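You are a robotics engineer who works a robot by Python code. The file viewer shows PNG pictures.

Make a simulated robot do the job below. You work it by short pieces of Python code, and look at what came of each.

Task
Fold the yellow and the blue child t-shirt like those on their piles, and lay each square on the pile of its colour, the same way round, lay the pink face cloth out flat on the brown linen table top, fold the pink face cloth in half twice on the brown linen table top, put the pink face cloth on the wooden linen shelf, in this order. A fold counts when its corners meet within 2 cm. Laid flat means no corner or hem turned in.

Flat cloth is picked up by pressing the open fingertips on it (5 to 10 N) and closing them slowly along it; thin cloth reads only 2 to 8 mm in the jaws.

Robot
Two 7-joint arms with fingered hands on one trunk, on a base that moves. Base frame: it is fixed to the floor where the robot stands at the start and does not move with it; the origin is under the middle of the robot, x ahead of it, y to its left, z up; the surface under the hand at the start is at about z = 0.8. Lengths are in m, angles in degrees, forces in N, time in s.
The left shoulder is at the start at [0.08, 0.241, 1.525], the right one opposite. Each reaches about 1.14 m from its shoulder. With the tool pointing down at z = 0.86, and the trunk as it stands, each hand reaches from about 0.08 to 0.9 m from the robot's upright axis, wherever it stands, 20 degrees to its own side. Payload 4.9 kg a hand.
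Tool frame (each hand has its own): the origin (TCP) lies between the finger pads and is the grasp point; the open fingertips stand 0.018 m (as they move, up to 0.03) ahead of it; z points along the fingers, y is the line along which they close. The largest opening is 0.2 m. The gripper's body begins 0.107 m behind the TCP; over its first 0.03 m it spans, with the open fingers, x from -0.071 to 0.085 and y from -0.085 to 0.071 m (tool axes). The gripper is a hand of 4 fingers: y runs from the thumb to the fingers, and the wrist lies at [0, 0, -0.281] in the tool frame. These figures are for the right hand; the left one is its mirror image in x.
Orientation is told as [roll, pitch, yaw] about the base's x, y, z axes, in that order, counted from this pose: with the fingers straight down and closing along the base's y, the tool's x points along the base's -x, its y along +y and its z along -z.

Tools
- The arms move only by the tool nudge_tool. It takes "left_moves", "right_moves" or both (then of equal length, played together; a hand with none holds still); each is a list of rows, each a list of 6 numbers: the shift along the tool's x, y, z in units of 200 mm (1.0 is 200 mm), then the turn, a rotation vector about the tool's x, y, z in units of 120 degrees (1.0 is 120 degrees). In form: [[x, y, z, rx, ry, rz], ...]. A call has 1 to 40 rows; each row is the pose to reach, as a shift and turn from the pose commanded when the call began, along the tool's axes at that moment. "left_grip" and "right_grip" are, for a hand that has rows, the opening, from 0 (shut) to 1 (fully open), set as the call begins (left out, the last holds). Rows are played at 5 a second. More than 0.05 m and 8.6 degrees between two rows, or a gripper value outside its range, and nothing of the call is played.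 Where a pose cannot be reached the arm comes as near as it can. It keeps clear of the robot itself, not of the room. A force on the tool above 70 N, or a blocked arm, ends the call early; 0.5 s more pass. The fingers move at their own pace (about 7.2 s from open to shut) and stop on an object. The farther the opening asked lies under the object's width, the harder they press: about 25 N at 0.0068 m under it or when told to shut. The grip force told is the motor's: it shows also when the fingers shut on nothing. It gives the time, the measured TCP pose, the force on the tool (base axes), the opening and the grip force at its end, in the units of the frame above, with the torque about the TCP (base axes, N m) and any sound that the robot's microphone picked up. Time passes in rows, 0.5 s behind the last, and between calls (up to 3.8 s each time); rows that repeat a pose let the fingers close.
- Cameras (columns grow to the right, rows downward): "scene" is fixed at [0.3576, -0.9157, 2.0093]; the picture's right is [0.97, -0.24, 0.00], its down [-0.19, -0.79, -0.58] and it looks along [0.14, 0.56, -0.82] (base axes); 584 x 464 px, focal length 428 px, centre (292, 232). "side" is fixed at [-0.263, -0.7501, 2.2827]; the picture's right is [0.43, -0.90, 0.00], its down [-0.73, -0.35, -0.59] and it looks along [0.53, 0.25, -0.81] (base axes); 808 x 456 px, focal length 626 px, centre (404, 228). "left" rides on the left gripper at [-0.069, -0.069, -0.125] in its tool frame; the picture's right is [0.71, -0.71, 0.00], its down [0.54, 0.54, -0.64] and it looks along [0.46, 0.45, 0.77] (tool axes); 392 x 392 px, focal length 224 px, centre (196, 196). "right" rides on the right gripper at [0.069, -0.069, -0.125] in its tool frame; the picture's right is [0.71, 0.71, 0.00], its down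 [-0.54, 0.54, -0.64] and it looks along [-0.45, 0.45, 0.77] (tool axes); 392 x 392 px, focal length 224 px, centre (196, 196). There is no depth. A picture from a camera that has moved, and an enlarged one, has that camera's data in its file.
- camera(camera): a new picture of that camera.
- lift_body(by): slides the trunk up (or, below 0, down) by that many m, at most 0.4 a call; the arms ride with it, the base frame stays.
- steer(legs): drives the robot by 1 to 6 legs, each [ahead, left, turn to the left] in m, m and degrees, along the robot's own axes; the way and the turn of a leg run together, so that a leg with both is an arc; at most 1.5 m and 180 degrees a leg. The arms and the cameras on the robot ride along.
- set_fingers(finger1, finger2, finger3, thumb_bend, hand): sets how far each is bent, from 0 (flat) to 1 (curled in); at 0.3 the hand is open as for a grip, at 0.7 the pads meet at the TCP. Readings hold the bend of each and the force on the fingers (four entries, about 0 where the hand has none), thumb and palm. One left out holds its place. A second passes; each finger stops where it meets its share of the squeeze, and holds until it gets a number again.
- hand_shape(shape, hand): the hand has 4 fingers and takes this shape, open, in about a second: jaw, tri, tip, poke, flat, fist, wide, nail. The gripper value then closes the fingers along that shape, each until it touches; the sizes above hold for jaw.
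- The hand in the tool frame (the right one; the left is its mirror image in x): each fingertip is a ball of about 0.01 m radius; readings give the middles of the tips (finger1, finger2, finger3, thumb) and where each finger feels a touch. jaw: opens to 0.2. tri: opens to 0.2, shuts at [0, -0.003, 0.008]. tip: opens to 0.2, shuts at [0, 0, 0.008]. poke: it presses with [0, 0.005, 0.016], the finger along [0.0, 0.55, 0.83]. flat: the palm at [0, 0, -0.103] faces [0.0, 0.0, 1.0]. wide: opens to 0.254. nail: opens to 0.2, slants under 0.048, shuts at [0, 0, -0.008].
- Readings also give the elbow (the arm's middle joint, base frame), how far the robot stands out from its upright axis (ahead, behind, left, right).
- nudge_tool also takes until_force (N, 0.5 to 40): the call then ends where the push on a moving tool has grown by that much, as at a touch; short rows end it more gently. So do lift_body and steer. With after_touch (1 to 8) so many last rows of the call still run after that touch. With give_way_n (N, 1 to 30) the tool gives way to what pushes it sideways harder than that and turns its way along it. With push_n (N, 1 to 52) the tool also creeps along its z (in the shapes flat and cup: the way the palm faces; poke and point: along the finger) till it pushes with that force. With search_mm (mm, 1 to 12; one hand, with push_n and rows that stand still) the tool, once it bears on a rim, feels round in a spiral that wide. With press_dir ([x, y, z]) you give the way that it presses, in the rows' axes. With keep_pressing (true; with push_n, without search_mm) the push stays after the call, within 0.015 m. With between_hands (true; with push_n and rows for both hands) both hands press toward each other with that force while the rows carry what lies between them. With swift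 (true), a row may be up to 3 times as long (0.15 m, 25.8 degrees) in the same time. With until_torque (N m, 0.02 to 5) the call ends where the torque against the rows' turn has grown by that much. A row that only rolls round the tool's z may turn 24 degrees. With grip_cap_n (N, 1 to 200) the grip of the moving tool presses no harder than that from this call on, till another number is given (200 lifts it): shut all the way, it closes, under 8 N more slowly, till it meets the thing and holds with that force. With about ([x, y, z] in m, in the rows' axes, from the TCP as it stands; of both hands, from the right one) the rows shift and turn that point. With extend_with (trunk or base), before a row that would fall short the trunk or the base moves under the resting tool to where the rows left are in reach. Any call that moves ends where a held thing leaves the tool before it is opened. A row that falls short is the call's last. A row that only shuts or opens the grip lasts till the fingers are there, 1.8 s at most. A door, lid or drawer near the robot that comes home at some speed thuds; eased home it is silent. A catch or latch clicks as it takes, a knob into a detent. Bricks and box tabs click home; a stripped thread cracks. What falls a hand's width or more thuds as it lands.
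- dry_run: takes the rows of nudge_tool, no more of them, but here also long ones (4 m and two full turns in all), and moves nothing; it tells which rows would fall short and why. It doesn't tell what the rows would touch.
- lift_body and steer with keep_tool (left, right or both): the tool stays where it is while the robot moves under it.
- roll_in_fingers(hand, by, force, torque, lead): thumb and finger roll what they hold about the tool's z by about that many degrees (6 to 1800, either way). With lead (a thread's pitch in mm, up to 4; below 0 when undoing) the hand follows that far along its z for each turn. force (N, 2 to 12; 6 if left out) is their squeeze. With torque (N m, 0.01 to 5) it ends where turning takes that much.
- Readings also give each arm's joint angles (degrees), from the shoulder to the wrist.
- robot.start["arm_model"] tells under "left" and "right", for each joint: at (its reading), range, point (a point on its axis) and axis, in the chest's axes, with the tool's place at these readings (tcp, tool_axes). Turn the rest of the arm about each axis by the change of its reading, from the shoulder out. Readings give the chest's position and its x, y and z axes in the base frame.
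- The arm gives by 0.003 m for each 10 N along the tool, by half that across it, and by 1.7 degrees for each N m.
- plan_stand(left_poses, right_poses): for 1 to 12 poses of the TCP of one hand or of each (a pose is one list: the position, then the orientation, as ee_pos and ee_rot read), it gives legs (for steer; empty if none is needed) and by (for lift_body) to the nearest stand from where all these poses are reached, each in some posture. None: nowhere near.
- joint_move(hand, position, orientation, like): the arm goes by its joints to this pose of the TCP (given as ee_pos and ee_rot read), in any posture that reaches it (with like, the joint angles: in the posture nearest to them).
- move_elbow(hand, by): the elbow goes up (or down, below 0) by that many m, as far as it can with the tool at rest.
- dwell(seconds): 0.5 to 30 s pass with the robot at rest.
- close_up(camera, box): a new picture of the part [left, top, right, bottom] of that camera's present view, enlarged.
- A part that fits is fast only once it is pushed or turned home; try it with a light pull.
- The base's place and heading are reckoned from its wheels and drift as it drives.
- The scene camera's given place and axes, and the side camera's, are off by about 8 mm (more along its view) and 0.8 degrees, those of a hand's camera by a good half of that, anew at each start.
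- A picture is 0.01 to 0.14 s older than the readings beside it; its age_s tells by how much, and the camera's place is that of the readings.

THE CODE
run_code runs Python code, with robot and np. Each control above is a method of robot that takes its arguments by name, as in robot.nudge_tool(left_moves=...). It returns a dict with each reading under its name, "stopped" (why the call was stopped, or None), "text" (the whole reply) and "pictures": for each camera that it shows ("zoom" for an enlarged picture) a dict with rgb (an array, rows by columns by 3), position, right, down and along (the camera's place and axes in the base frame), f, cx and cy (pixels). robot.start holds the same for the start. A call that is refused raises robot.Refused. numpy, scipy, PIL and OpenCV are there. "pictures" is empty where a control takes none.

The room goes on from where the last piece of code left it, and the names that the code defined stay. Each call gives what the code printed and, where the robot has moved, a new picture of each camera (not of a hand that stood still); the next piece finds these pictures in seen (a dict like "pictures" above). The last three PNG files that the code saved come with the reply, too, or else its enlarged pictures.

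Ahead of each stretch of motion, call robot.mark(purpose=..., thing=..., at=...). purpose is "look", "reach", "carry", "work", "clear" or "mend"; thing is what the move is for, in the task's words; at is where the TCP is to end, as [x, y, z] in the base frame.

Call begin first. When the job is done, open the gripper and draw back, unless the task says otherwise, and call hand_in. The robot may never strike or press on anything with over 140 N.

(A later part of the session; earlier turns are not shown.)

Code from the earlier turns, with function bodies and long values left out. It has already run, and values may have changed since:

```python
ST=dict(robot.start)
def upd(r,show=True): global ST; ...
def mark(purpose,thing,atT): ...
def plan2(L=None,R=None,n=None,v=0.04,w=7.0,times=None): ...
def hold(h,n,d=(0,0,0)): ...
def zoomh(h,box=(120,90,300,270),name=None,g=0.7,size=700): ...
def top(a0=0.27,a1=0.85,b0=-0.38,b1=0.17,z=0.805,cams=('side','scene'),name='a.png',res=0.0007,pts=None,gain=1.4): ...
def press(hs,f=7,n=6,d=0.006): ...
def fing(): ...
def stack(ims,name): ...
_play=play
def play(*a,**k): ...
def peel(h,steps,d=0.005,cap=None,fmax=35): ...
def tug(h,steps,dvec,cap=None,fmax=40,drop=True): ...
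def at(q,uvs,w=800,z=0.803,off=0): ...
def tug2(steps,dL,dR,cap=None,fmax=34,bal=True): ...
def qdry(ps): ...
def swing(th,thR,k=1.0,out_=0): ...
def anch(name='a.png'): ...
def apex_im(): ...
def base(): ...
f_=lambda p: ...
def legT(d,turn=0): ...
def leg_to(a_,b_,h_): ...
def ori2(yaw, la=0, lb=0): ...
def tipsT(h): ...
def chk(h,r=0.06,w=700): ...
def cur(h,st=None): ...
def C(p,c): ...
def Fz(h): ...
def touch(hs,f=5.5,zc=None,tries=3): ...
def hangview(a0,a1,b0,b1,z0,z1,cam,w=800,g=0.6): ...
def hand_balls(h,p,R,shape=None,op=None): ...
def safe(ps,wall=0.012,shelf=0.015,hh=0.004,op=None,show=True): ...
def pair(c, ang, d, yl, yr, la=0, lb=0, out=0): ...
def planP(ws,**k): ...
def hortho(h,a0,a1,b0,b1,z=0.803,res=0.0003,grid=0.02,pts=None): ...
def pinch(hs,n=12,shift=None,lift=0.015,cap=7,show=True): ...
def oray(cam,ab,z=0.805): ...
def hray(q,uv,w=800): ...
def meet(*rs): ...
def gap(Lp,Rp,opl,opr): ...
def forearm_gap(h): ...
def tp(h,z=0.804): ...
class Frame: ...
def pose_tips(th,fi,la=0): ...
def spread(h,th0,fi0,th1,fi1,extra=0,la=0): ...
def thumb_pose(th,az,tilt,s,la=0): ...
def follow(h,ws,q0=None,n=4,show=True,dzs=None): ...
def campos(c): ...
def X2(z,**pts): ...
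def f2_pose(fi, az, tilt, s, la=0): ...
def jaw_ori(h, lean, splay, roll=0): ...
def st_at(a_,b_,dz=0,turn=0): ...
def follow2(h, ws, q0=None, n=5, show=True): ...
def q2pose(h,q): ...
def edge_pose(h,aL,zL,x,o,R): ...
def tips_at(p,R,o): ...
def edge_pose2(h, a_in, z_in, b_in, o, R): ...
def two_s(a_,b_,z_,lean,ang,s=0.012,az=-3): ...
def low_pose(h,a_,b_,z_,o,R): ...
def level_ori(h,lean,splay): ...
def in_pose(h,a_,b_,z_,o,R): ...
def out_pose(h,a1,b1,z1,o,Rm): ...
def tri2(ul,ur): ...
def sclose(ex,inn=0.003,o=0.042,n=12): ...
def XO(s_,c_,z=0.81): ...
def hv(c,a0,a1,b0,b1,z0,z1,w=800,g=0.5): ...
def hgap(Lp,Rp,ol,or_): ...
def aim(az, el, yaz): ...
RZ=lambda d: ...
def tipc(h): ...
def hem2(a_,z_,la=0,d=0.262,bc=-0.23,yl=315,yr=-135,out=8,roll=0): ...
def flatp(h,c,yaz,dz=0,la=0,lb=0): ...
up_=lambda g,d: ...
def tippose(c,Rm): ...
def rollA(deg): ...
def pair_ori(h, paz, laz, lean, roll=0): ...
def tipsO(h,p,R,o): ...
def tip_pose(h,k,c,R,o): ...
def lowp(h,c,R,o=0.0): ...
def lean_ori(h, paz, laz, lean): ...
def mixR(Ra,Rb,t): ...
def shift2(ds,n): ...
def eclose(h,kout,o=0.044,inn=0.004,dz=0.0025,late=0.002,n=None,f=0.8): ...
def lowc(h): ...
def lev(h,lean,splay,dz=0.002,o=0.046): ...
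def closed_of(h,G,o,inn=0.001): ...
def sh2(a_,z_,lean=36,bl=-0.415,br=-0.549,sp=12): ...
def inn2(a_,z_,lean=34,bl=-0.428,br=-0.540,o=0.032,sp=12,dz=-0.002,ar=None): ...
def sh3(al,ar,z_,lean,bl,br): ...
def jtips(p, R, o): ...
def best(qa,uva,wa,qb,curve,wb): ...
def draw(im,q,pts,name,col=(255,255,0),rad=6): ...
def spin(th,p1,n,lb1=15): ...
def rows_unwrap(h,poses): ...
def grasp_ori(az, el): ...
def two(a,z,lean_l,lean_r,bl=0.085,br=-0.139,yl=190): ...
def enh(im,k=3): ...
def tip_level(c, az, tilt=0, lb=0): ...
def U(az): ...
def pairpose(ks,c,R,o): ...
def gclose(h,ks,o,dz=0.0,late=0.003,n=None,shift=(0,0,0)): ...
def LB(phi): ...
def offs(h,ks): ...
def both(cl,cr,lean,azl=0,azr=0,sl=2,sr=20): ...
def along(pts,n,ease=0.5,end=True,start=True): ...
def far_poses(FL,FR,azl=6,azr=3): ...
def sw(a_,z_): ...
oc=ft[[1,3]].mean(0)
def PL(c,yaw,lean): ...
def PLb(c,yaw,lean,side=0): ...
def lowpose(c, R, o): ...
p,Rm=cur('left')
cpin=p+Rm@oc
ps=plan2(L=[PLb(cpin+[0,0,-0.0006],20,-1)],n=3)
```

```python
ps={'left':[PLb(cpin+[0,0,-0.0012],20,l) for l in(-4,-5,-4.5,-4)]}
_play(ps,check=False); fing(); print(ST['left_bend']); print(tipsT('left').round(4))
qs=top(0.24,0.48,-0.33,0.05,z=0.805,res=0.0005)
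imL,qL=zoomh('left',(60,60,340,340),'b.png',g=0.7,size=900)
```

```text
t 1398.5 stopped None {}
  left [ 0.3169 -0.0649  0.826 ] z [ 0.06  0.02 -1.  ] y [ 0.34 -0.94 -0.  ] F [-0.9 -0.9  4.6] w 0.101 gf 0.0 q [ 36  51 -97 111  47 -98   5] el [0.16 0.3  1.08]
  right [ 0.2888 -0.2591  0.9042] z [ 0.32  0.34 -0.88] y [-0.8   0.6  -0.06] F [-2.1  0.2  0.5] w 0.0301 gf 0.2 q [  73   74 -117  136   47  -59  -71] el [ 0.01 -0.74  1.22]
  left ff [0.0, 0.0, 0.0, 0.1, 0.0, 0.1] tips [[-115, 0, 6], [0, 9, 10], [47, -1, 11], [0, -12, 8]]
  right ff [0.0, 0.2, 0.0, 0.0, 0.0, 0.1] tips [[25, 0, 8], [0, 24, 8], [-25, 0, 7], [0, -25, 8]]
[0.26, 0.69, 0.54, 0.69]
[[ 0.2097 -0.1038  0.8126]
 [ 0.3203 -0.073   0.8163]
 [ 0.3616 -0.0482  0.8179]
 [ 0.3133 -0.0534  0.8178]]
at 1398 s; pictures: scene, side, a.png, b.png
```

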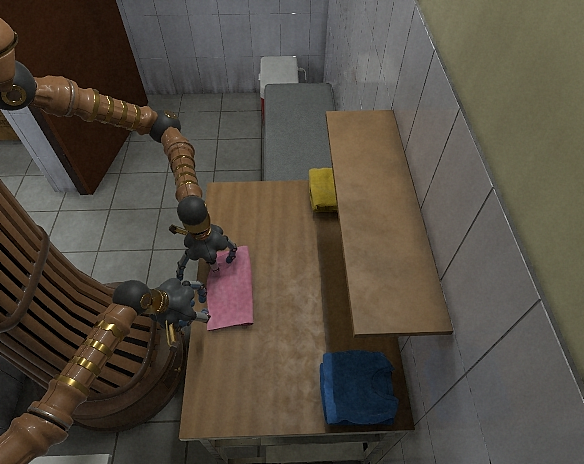

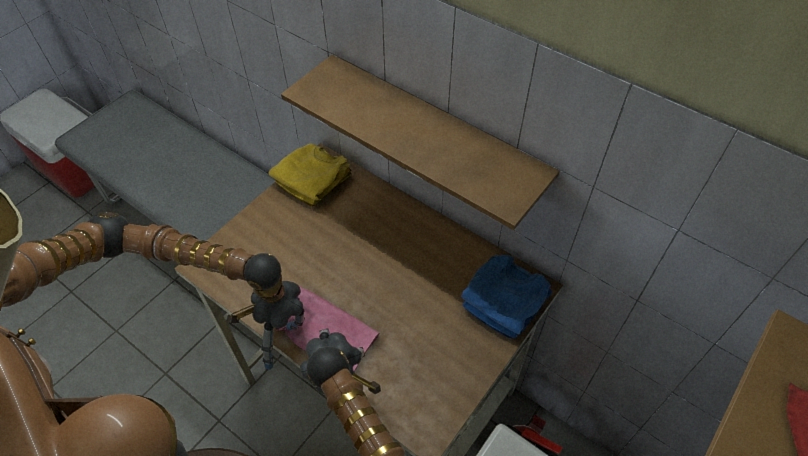

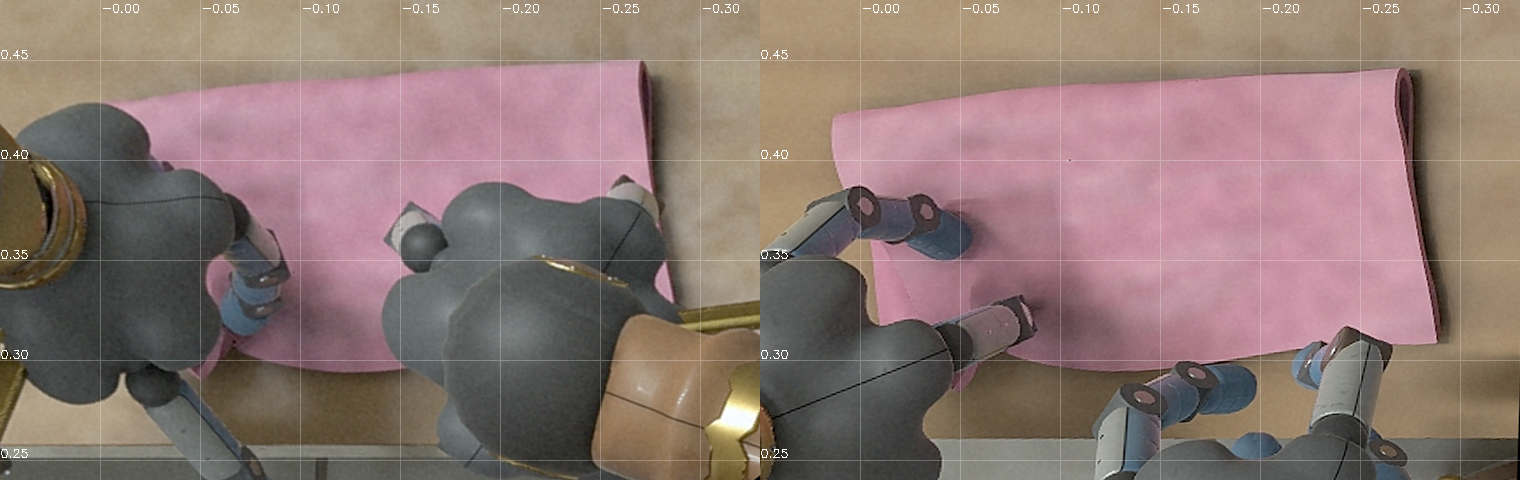

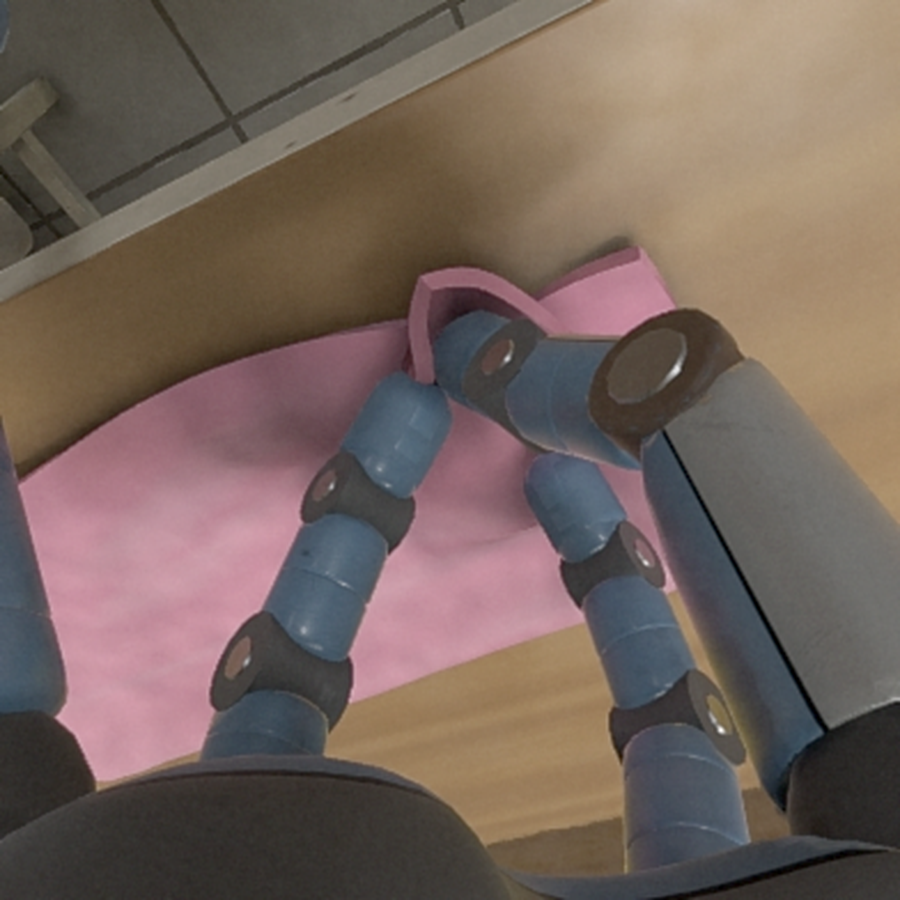

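```python
ps={'left':[PLb(cpin+[0,0,-0.0012],20,l) for l in(-7,-8,-8,-7.5)]}
_play(ps,check=False); fing(); print(ST['left_bend']); print(tipsT('left').round(4))
qs=top(0.24,0.48,-0.33,0.05,z=0.805,res=0.0005)
imL,qL=zoomh('left',(60,60,340,340),'b.png',g=0.7,size=900)
```

```text
t 1399.8 stopped None {}
  left [ 0.3167 -0.0652  0.8256] z [ 0.13  0.04 -0.99] y [ 0.34 -0.94  0.  ] F [-2.6 -0.2  4.6] w 0.101 gf 0.1 q [ 35  51 -99 113  43 -99   7] el [0.16 0.3  1.08]
  right [ 0.2888 -0.259   0.9042] z [ 0.32  0.34 -0.88] y [-0.8   0.6  -0.06] F [-2.2  0.2  0.5] w 0.0301 gf 0.2 q [  73   74 -117  136   47  -58  -71] el [ 0.01 -0.74  1.22]
  left ff [0.0, 0.0, 0.1, 0.1, 0.0, 0.1] tips [[-115, 0, 6], [1, 10, 9], [60, -1, 14], [0, -12, 8]]
  right ff [0.0, 0.0, 0.1, 0.0, 0.0, 0.1] tips [[25, 0, 8], [0, 24, 8], [-25, 0, 7], [0, -25, 8]]
[0.26, 0.69, 0.49, 0.69]
[[ 0.2108 -0.1045  0.8047]
 [ 0.322  -0.0735  0.8169]
 [ 0.3735 -0.0437  0.82  ]
 [ 0.3135 -0.0536  0.8174]]
at 1400 s; pictures: scene, left, side, a.png, b.png
```

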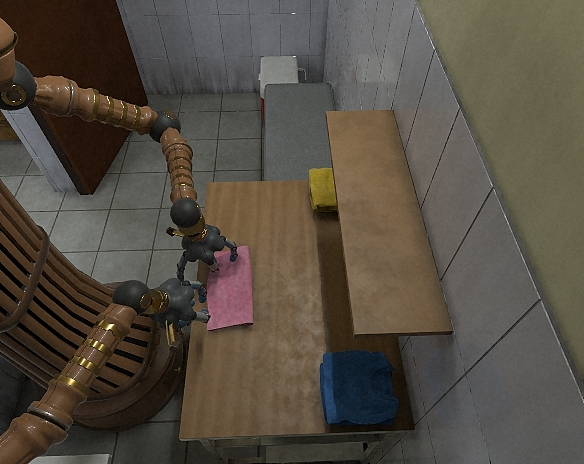

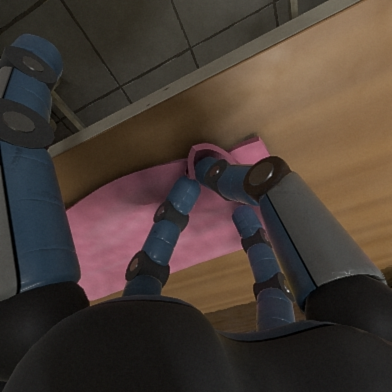

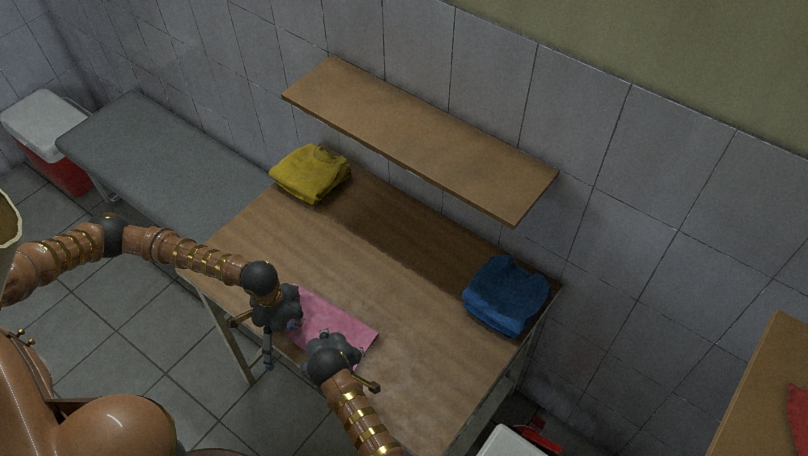

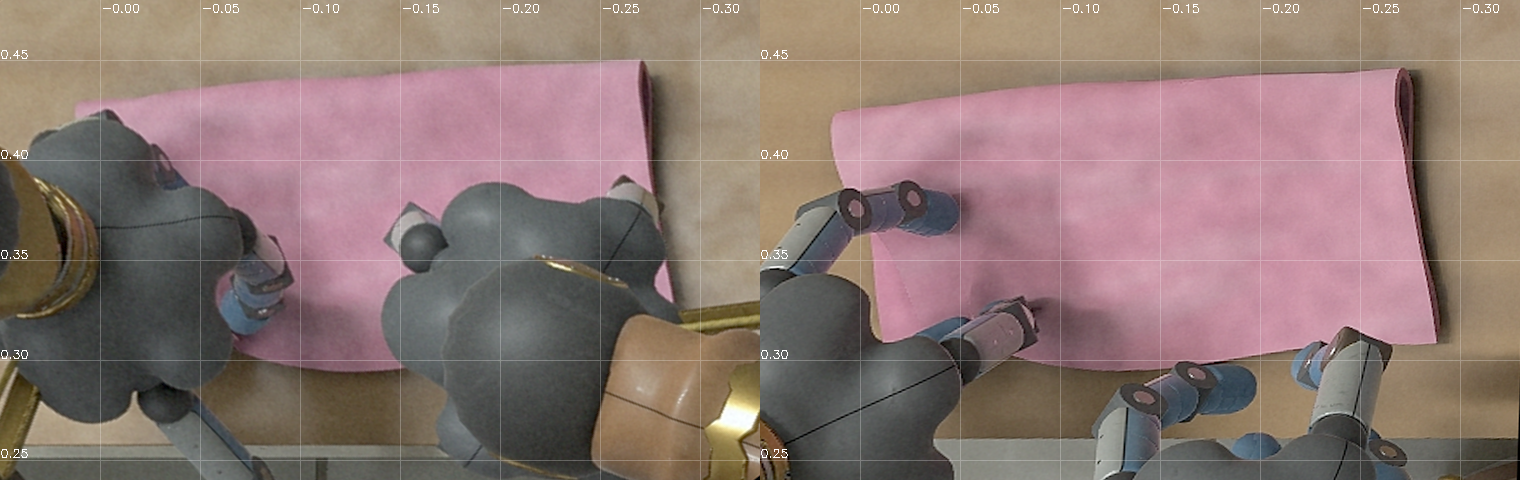

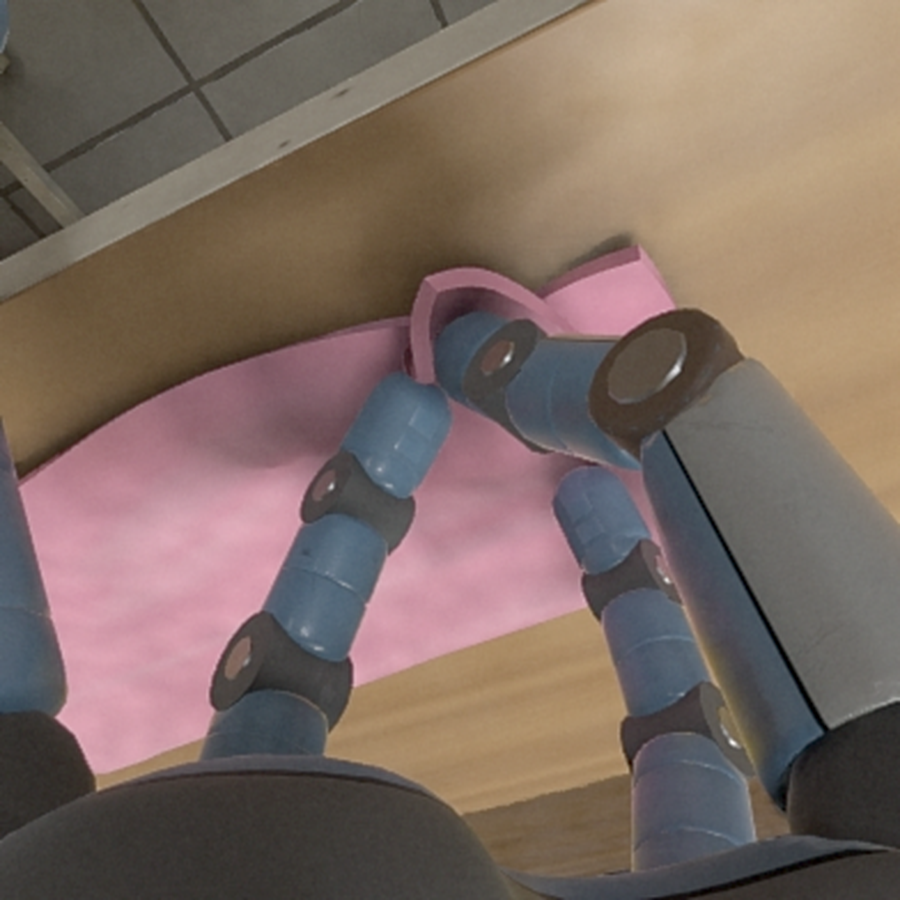

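```python
ps={'left':[PLb(cpin+[0,0,-0.0012],20,l) for l in np.linspace(-7,-4.2,8)]}
_play(ps,check=False); fing(); print(ST['left_bend']); print(tipsT('left').round(4))
qs=top(0.24,0.48,-0.33,0.05,z=0.805,res=0.0005)
imL,qL=zoomh('left',(60,60,340,340),'b.png',g=0.7,size=900)
```

```text
t 1402.0 stopped None {}
  left [ 0.3179 -0.065   0.8256] z [ 0.07  0.02 -1.  ] y [ 0.34 -0.94 -0.  ] F [-1.1  0.7  4.5] w 0.101 gf 0.0 q [ 35  51 -97 111  47 -98   5] el [0.16 0.3  1.07]
  right [ 0.2888 -0.259   0.9042] z [ 0.32  0.34 -0.88] y [-0.8   0.6  -0.06] F [-2.2  0.2  0.6] w 0.0301 gf 0.0 q [  73   74 -117  136   47  -58  -71] el [ 0.01 -0.74  1.22]
  left ff [0.1, 0.0, 0.1, 0.0, 0.0, 0.0] tips [[-115, 0, 6], [1, 10, 9], [95, 0, 12], [0, -12, 8]]
  right ff [0.0, 0.0, 0.1, 0.0, 0.0, 0.1] tips [[25, 0, 8], [0, 24, 8], [-25, 0, 7], [0, -25, 8]]
[0.26, 0.69, 0.36, 0.69]
[[ 0.2111 -0.1047  0.8118]
 [ 0.3228 -0.0735  0.8168]
 [ 0.4077 -0.0324  0.8204]
 [ 0.3143 -0.0536  0.8174]]
at 1402 s; pictures: scene, left, side, a.png, b.png
```

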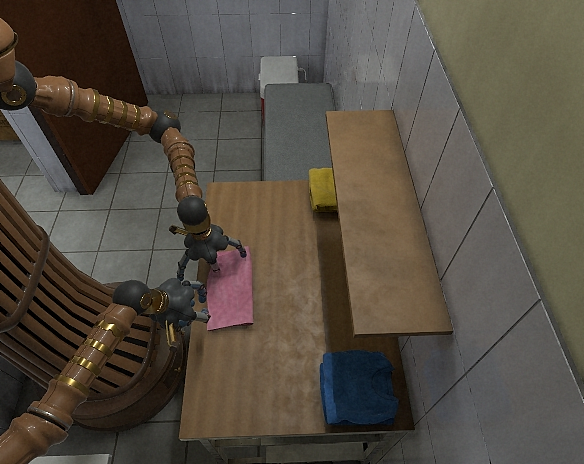

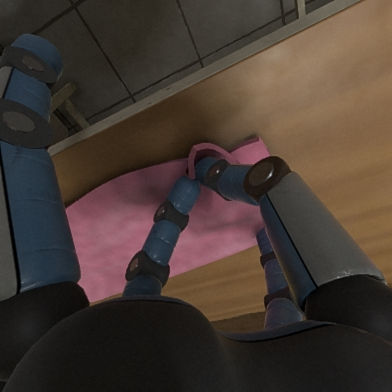

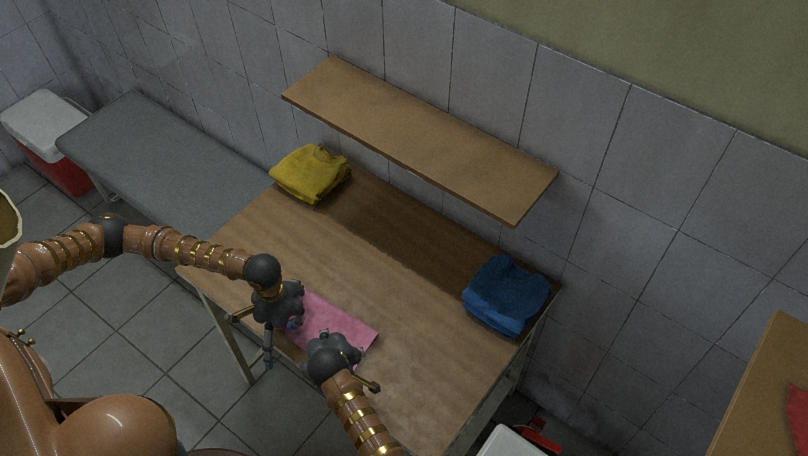

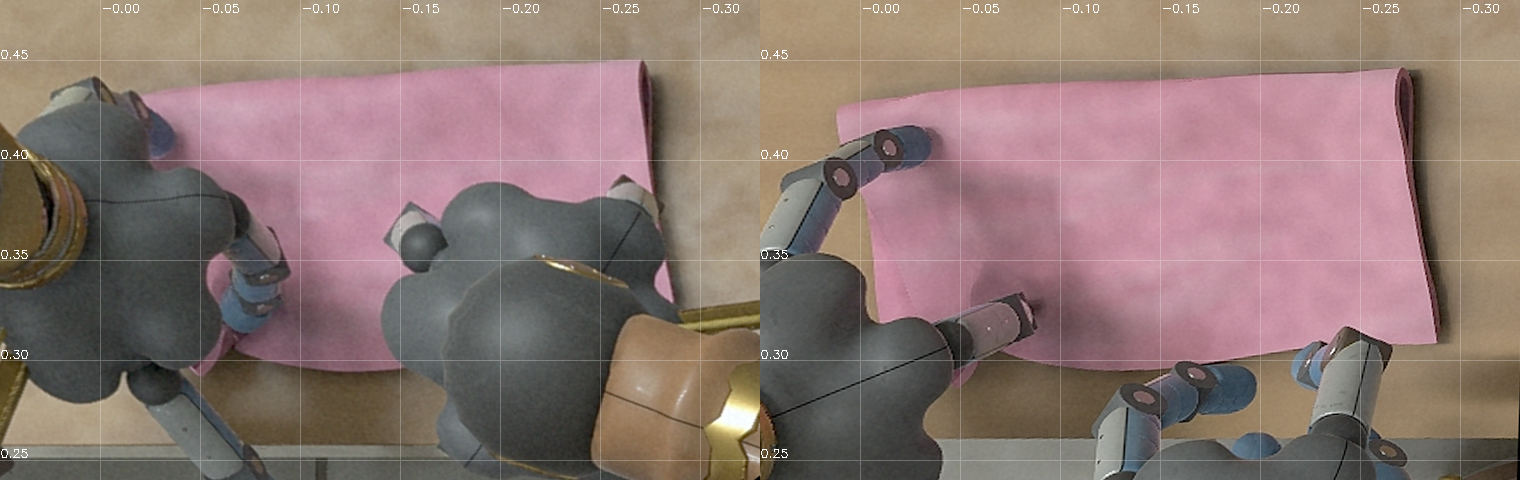

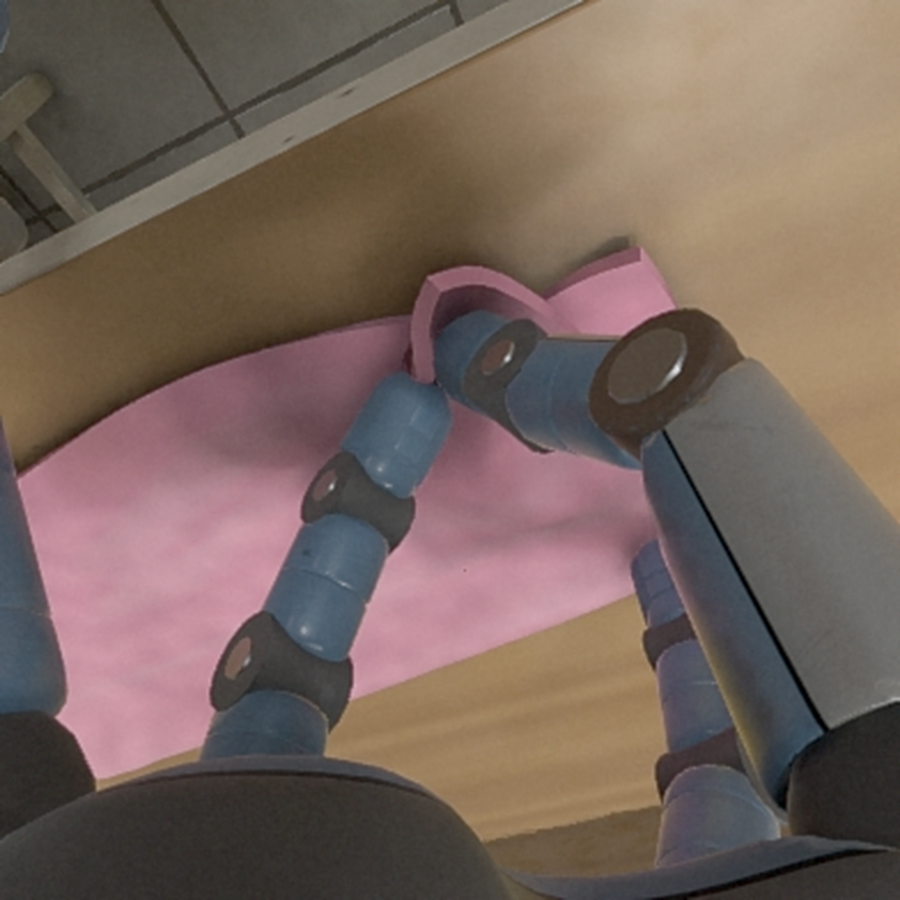

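```python
ps={'left':[PLb(cpin+[0,0,-0.0012],20,l) for l in np.linspace(-3.2,0.6,8)]}
_play(ps,check=False); fing(); print(ST['left_bend']); print(tipsT('left').round(4))
qs=top(0.24,0.48,-0.33,0.05,z=0.805,res=0.0005)
imL,qL=zoomh('left',(60,60,340,340),'b.png',g=0.7,size=900)
qL=C(qL,'left')
```

```text
t 1404.0 stopped None {}
  left [ 0.3188 -0.0643  0.8257] z [-0.01 -0.   -1.  ] y [ 0.34 -0.94  0.  ] F [1.3 1.2 5.2] w 0.101 gf 0.0 q [ 35  51 -94 109  52 -98   2] el [0.16 0.3  1.07]
  right [ 0.2888 -0.2589  0.9043] z [ 0.32  0.34 -0.88] y [-0.8   0.6  -0.06] F [-2.1  0.2  0.6] w 0.0301 gf 0.1 q [  73   74 -117  136   47  -58  -71] el [ 0.01 -0.74  1.22]
  left ff [0.0, 0.1, 0.1, 0.1, 0.0, 0.0] tips [[-115, 0, 6], [1, 10, 9], [118, 0, 4], [0, -12, 8]]
  right ff [0.0, 0.0, 0.0, 0.0, 0.1, 0.1] tips [[25, 0, 8], [0, 24, 8], [-25, 0, 7], [0, -25, 8]]
[0.26, 0.69, 0.24, 0.69]
[[ 0.2111 -0.1039  0.8215]
 [ 0.3229 -0.0731  0.8168]
 [ 0.4301 -0.0238  0.8208]
 [ 0.3146 -0.0531  0.8175]]
at 1404 s; pictures: scene, left, side, a.png, b.png
```

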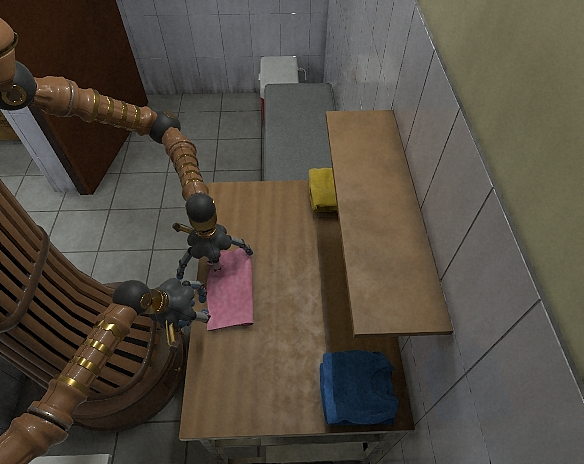

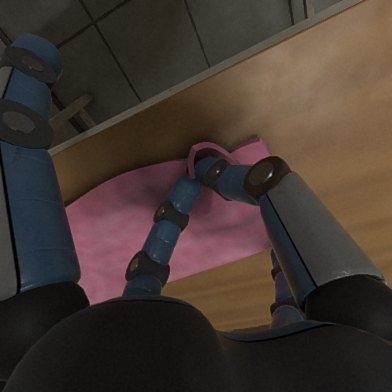

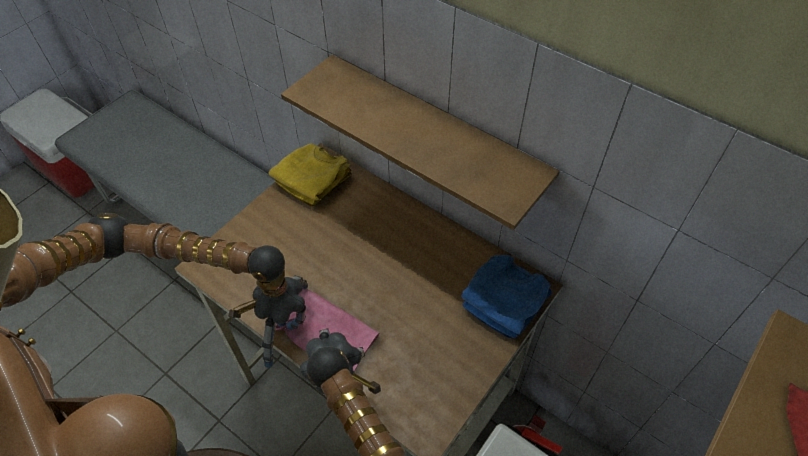

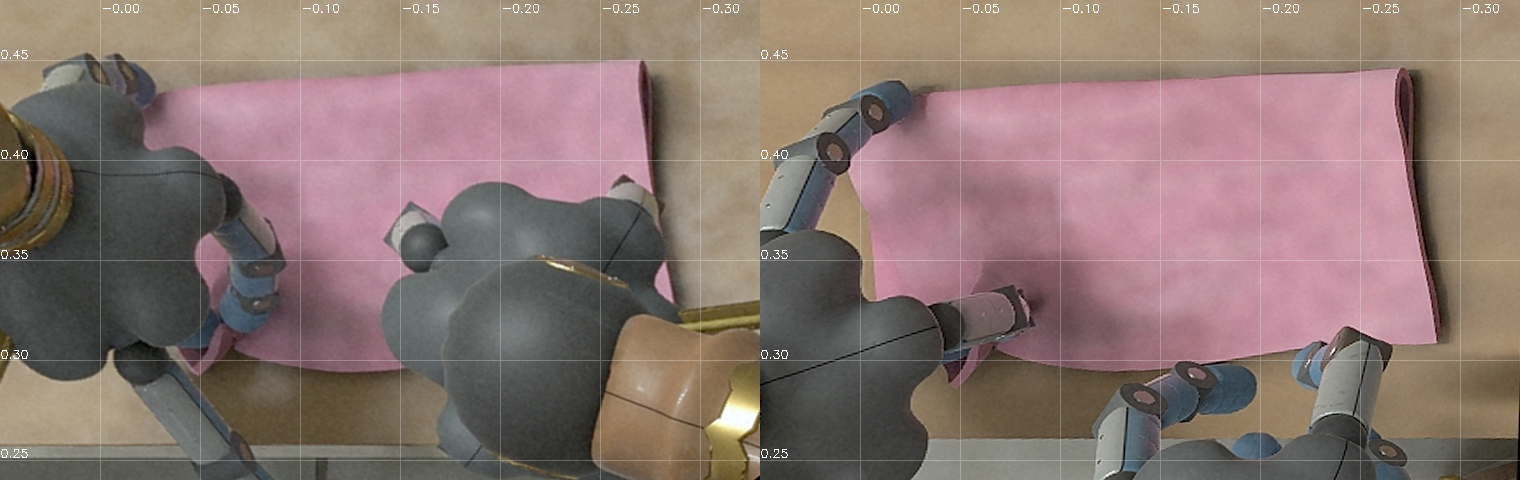

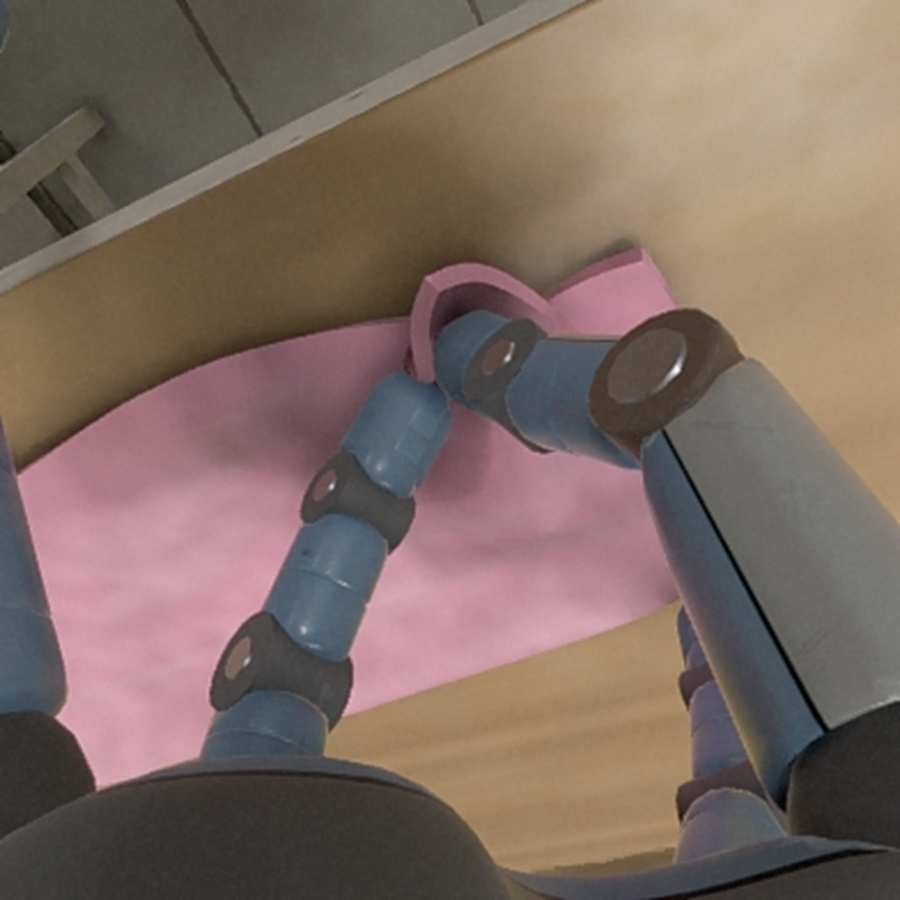

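```python
f2=tipsT('left')[1].copy(); f2[2]+=0.0006
def poseF2(f2,yaw,lean,o):
    R=RZ(yaw)@ori2(180,lean,0); return (f2-R@np.array([0,o/2+0.01,0.009]),R)
ys=[15,10,6,3,2,2,2,2,2]; ls=[-2,-4,-5,-6,-6,-6,-6,-6,-6]; os_=[0.003,0.008,0.0135,0.019,0.0245,0.030,0.034,0.034,0.034]
ps={'left':[poseF2(f2,y,l,o) for y,l,o in zip(ys,ls,os_)]}
mark('work','pink face cloth',ps['left'][-1][0])
safe(ps,op=0.034); _play(ps,lg=0.034/0.2,check=False); fing(); print(ST['left_bend']); print(tipsT('left').round(4))
qs=top(0.24,0.48,-0.33,0.05,z=0.805,res=0.0005)
imL,qL=zoomh('left',(60,60,340,340),'b.png',g=0.7,size=900)
qL=C(qL,'left')
```

```text
left 9 rows; wall gap 0.469 shelf gap 0.328 zmin 0.806
hand-hand gap 0.064
t 1406.2 stopped None {}
  left [ 0.3203 -0.0461  0.8241] z [ 0.1  0.  -1. ] y [ 0.04 -1.    0.  ] F [ 0.2 -1.2 -1. ] w 0.0334 gf 5.1 q [  39   55 -102  114   48  -93  -11] el [0.16 0.33 1.1 ]
  right [ 0.2889 -0.259   0.9042] z [ 0.32  0.34 -0.88] y [-0.8   0.6  -0.06] F [-2.  -0.   0.5] w 0.0301 gf 0.0 q [  73   74 -117  136   47  -58  -71] el [ 0.01 -0.74  1.22]
  left ff [0.1, 0.0, 0.0, 0.0, 0.0, 0.0] tips [[-116, 0, 6], [0, 19, 4], [118, 0, 5], [1, -18, 5]]
  right ff [0.0, 0.0, 0.0, 0.0, 0.1, 0.0] tips [[25, 0, 8], [0, 24, 8], [-25, 0, 7], [0, -25, 8]]
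[0.25, 0.68, 0.24, 0.65]
[[ 0.205  -0.0509  0.8069]
 [ 0.3217 -0.065   0.8199]
 [ 0.4377 -0.0419  0.8307]
 [ 0.3207 -0.0279  0.8194]]
at 1406 s; pictures: scene, left, side, a.png, b.png
```

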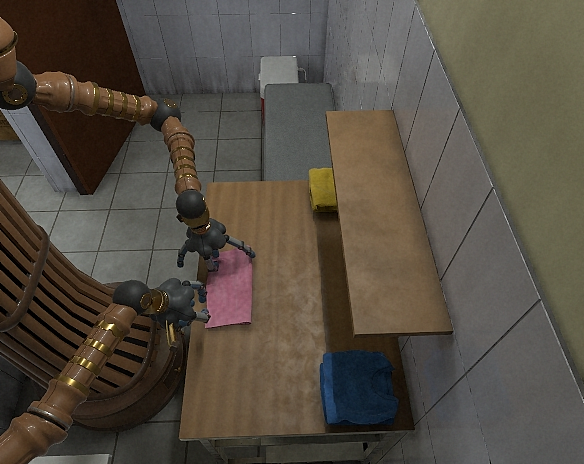

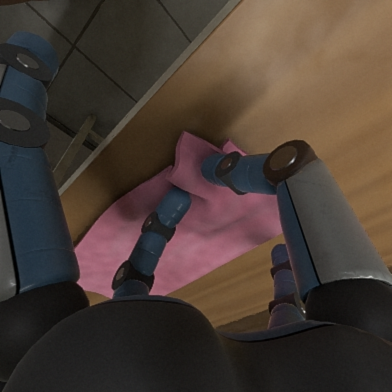

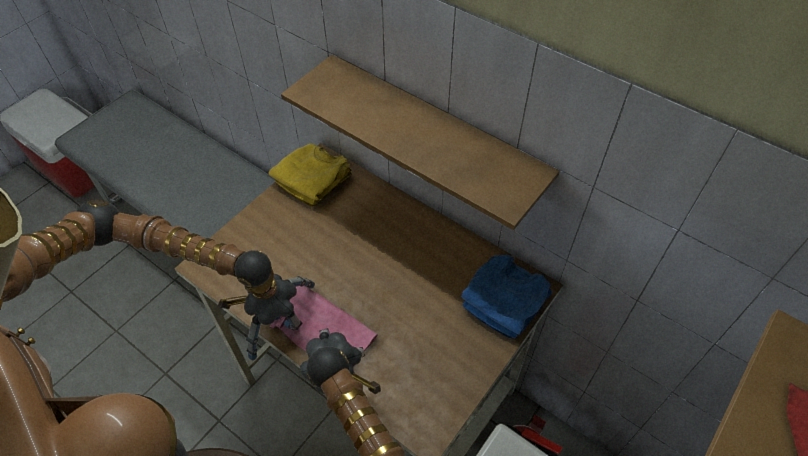

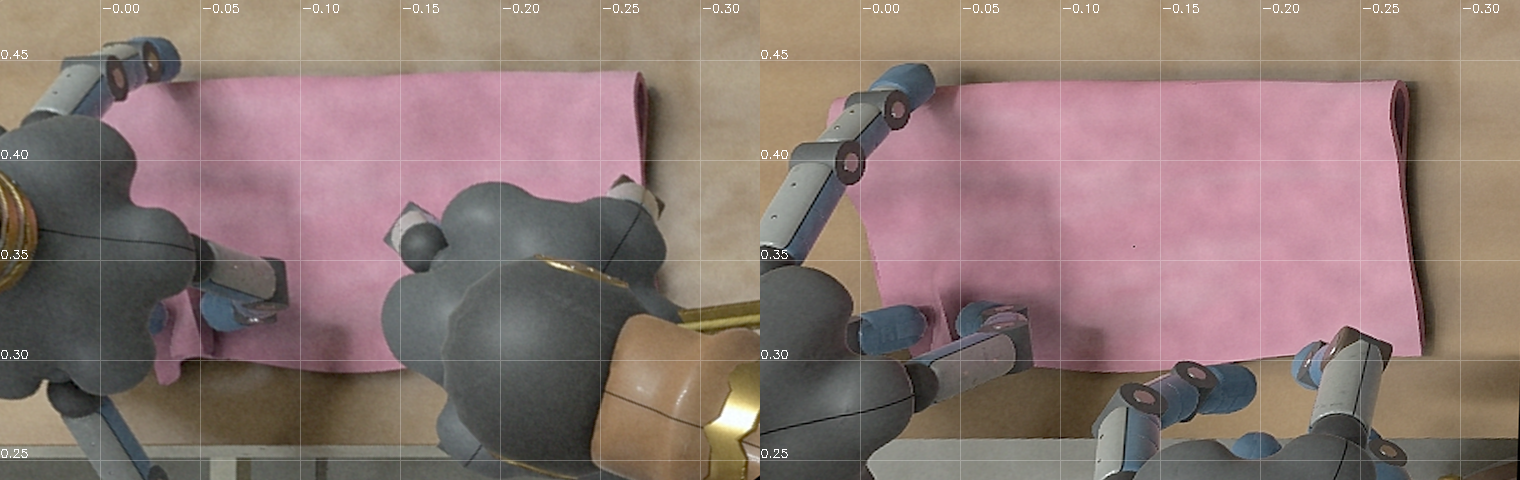

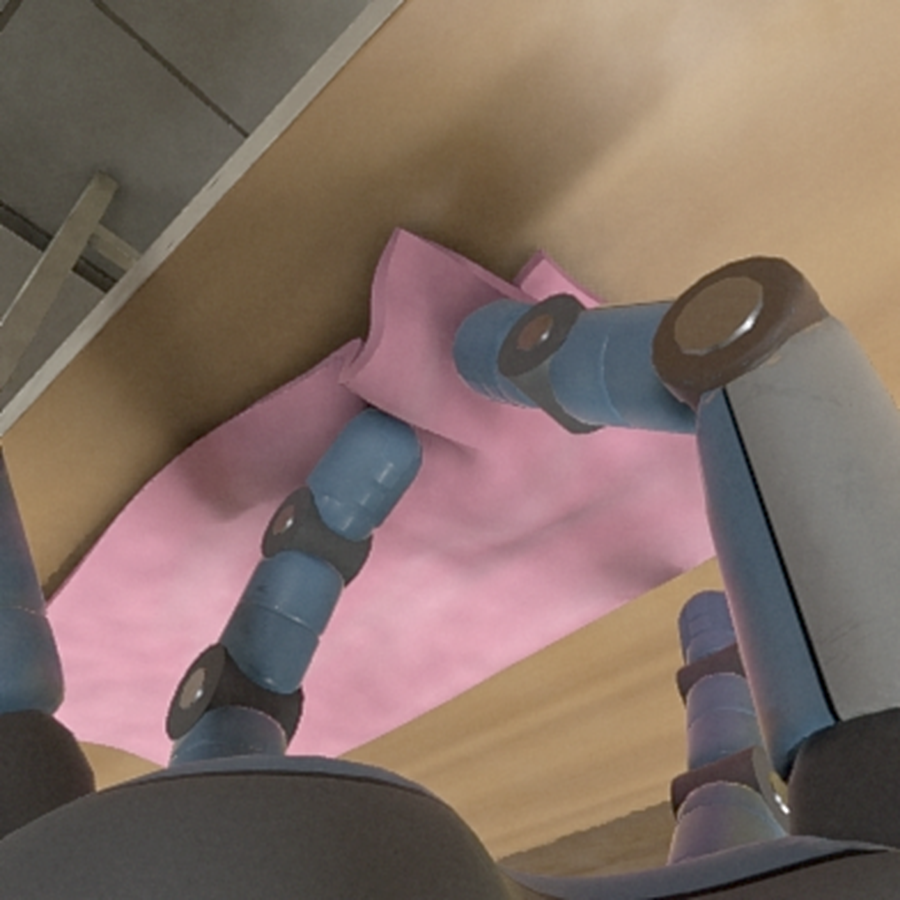

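```python
ps={'left':hold('left',5,(0.001,0.004,0.0005))}
_play(ps,lg=0.036/0.2,check=False); fing(); print(ST['left_bend']); print(tipsT('left').round(4))
qs=top(0.24,0.48,-0.33,0.05,z=0.805,res=0.0005)
imL,qL=zoomh('left',(60,60,340,340),'b.png',g=0.7,size=900)
qL=C(qL,'left')
```

```text
t 1407.6 stopped None {}
  left [ 0.3209 -0.0415  0.8253] z [ 0.1  0.  -1. ] y [ 0.04 -1.    0.  ] F [-0.9 -1.6  1.2] w 0.0355 gf 0.1 q [  40   55 -102  114   48  -93  -12] el [0.16 0.34 1.1 ]
  right [ 0.2889 -0.259   0.9042] z [ 0.32  0.34 -0.88] y [-0.8   0.6  -0.06] F [-2.  -0.   0.5] w 0.0301 gf 0.2 q [  73   74 -117  136   47  -58  -71] el [ 0.01 -0.74  1.22]
  left ff [0.1, 0.0, 0.1, 0.0, 0.0, 0.0] tips [[-145, 1, -14], [0, 28, 9], [146, 0, -13], [0, -28, 8]]
  right ff [0.1, 0.1, 0.0, 0.1, 0.0, 0.1] tips [[25, 0, 8], [0, 24, 8], [-25, 0, 7], [0, -25, 8]]
[0.0, 0.63, 0.0, 0.63]
[[ 0.1755 -0.0478  0.8246]
 [ 0.3228 -0.069   0.8161]
 [ 0.4648 -0.0356  0.8523]
 [ 0.3206 -0.0137  0.8172]]
at 1408 s; pictures: scene, left, side, a.png, b.png
```

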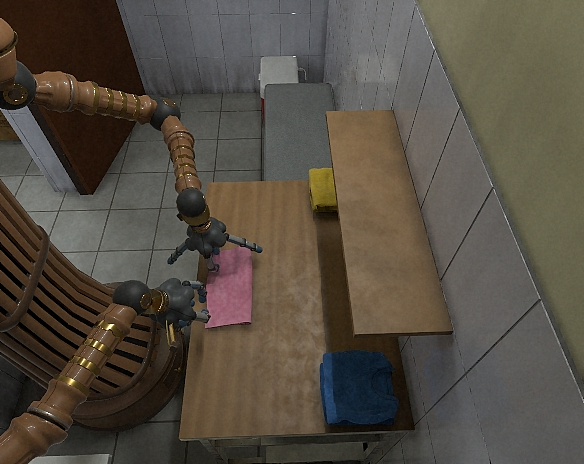

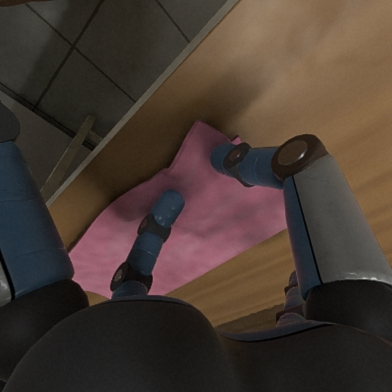

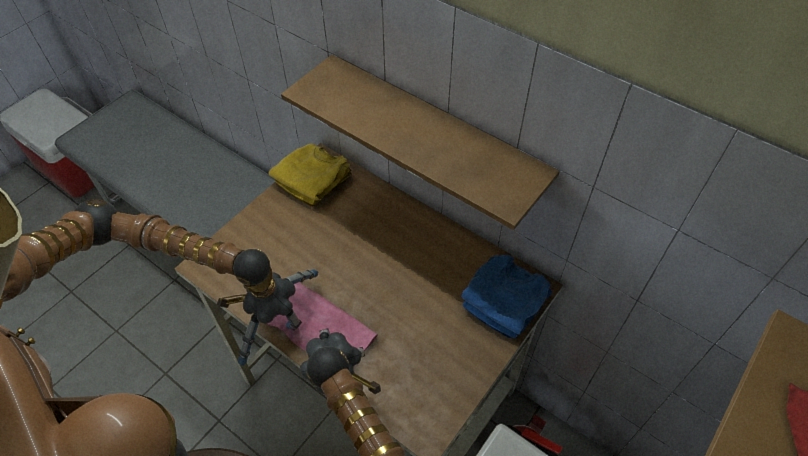

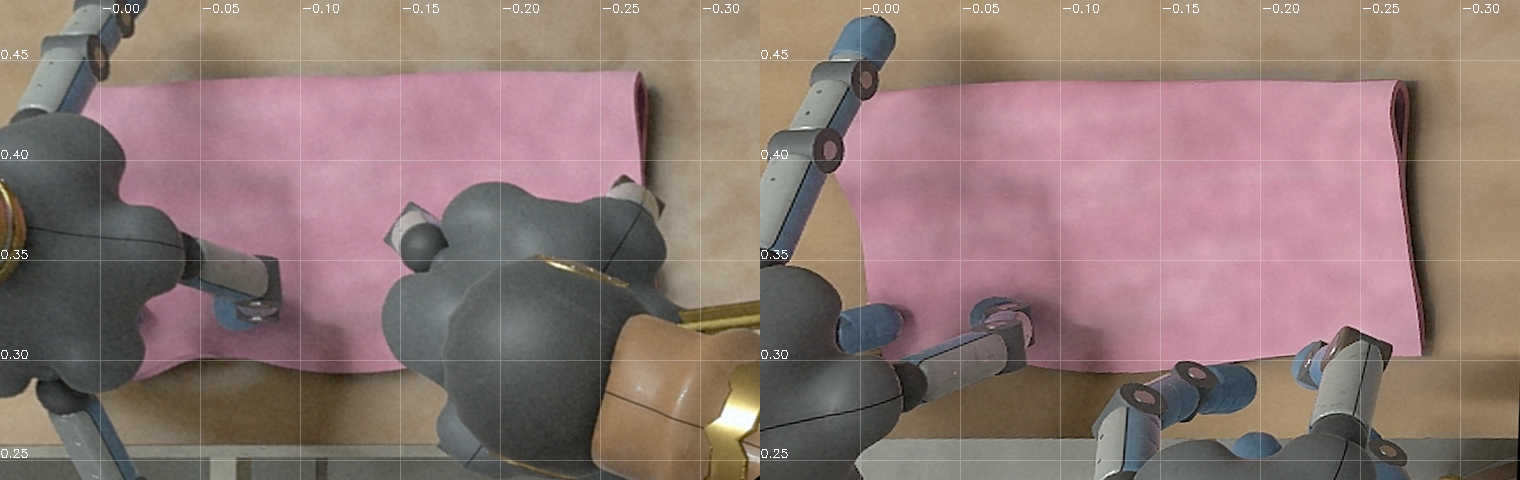

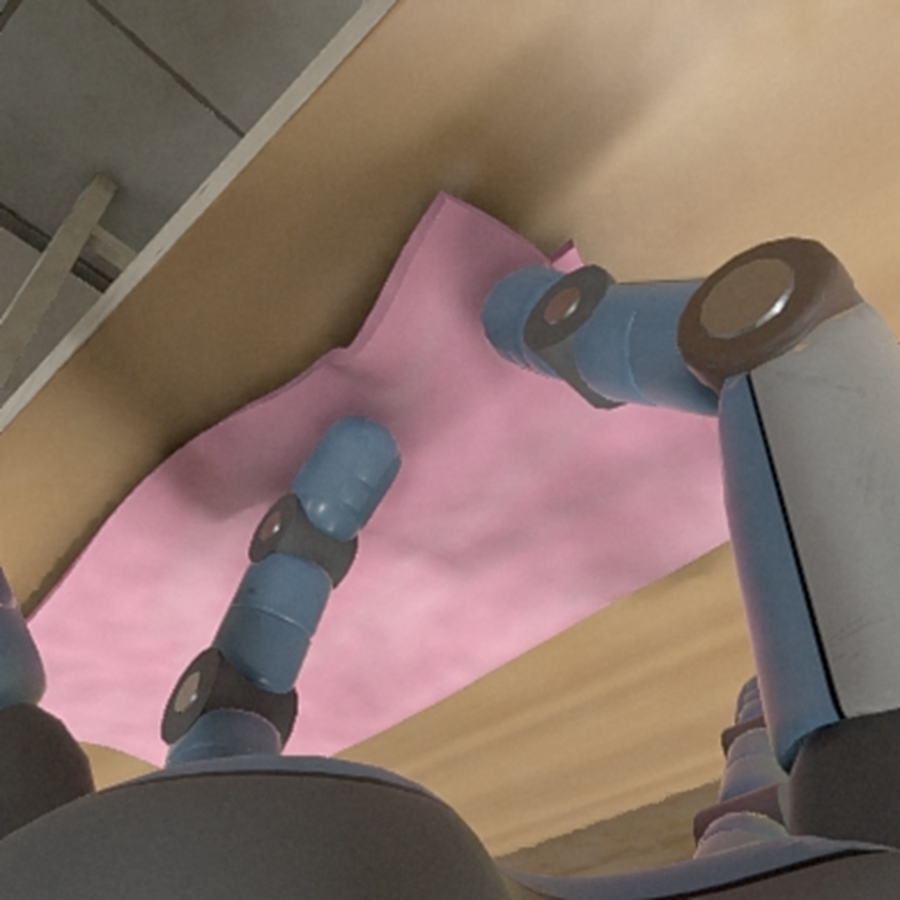

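```python
for z in(0.803,0.806,0.812):
    print(z,at(qL,[(443,192),(572,240),(352,347),(250,403),(175,452),(100,530)],900,z).tolist())
imR,qR=zoomh('right',(130,150,270,290),'c.png',g=0.7,size=900); qR=C(qR,'right')
imL,qL2=zoomh('left',(140,90,280,230),'b.png',g=0.7,size=900); qL2=C(qL2,'left')
```

```text
0.803 [[0.2891, -0.0104, 0.803], [0.3176, 0.0026, 0.803], [0.3027, -0.0532, 0.803], [0.296, -0.0849, 0.803], [0.2923, -0.1131, 0.803], [0.2948, -0.1565, 0.803]]
0.806 [[0.2879, -0.0096, 0.806], [0.3158, 0.0031, 0.806], [0.3012, -0.0515, 0.806], [0.2947, -0.0825, 0.806], [0.291, -0.1102, 0.806], [0.2935, -0.1527, 0.806]]
0.812 [[0.2856, -0.0081, 0.812], [0.3123, 0.0041, 0.812], [0.2983, -0.0482, 0.812], [0.292, -0.0778, 0.812], [0.2885, -0.1043, 0.812], [0.2909, -0.145, 0.812]]
at 1408 s; pictures: c.png, b.png
```

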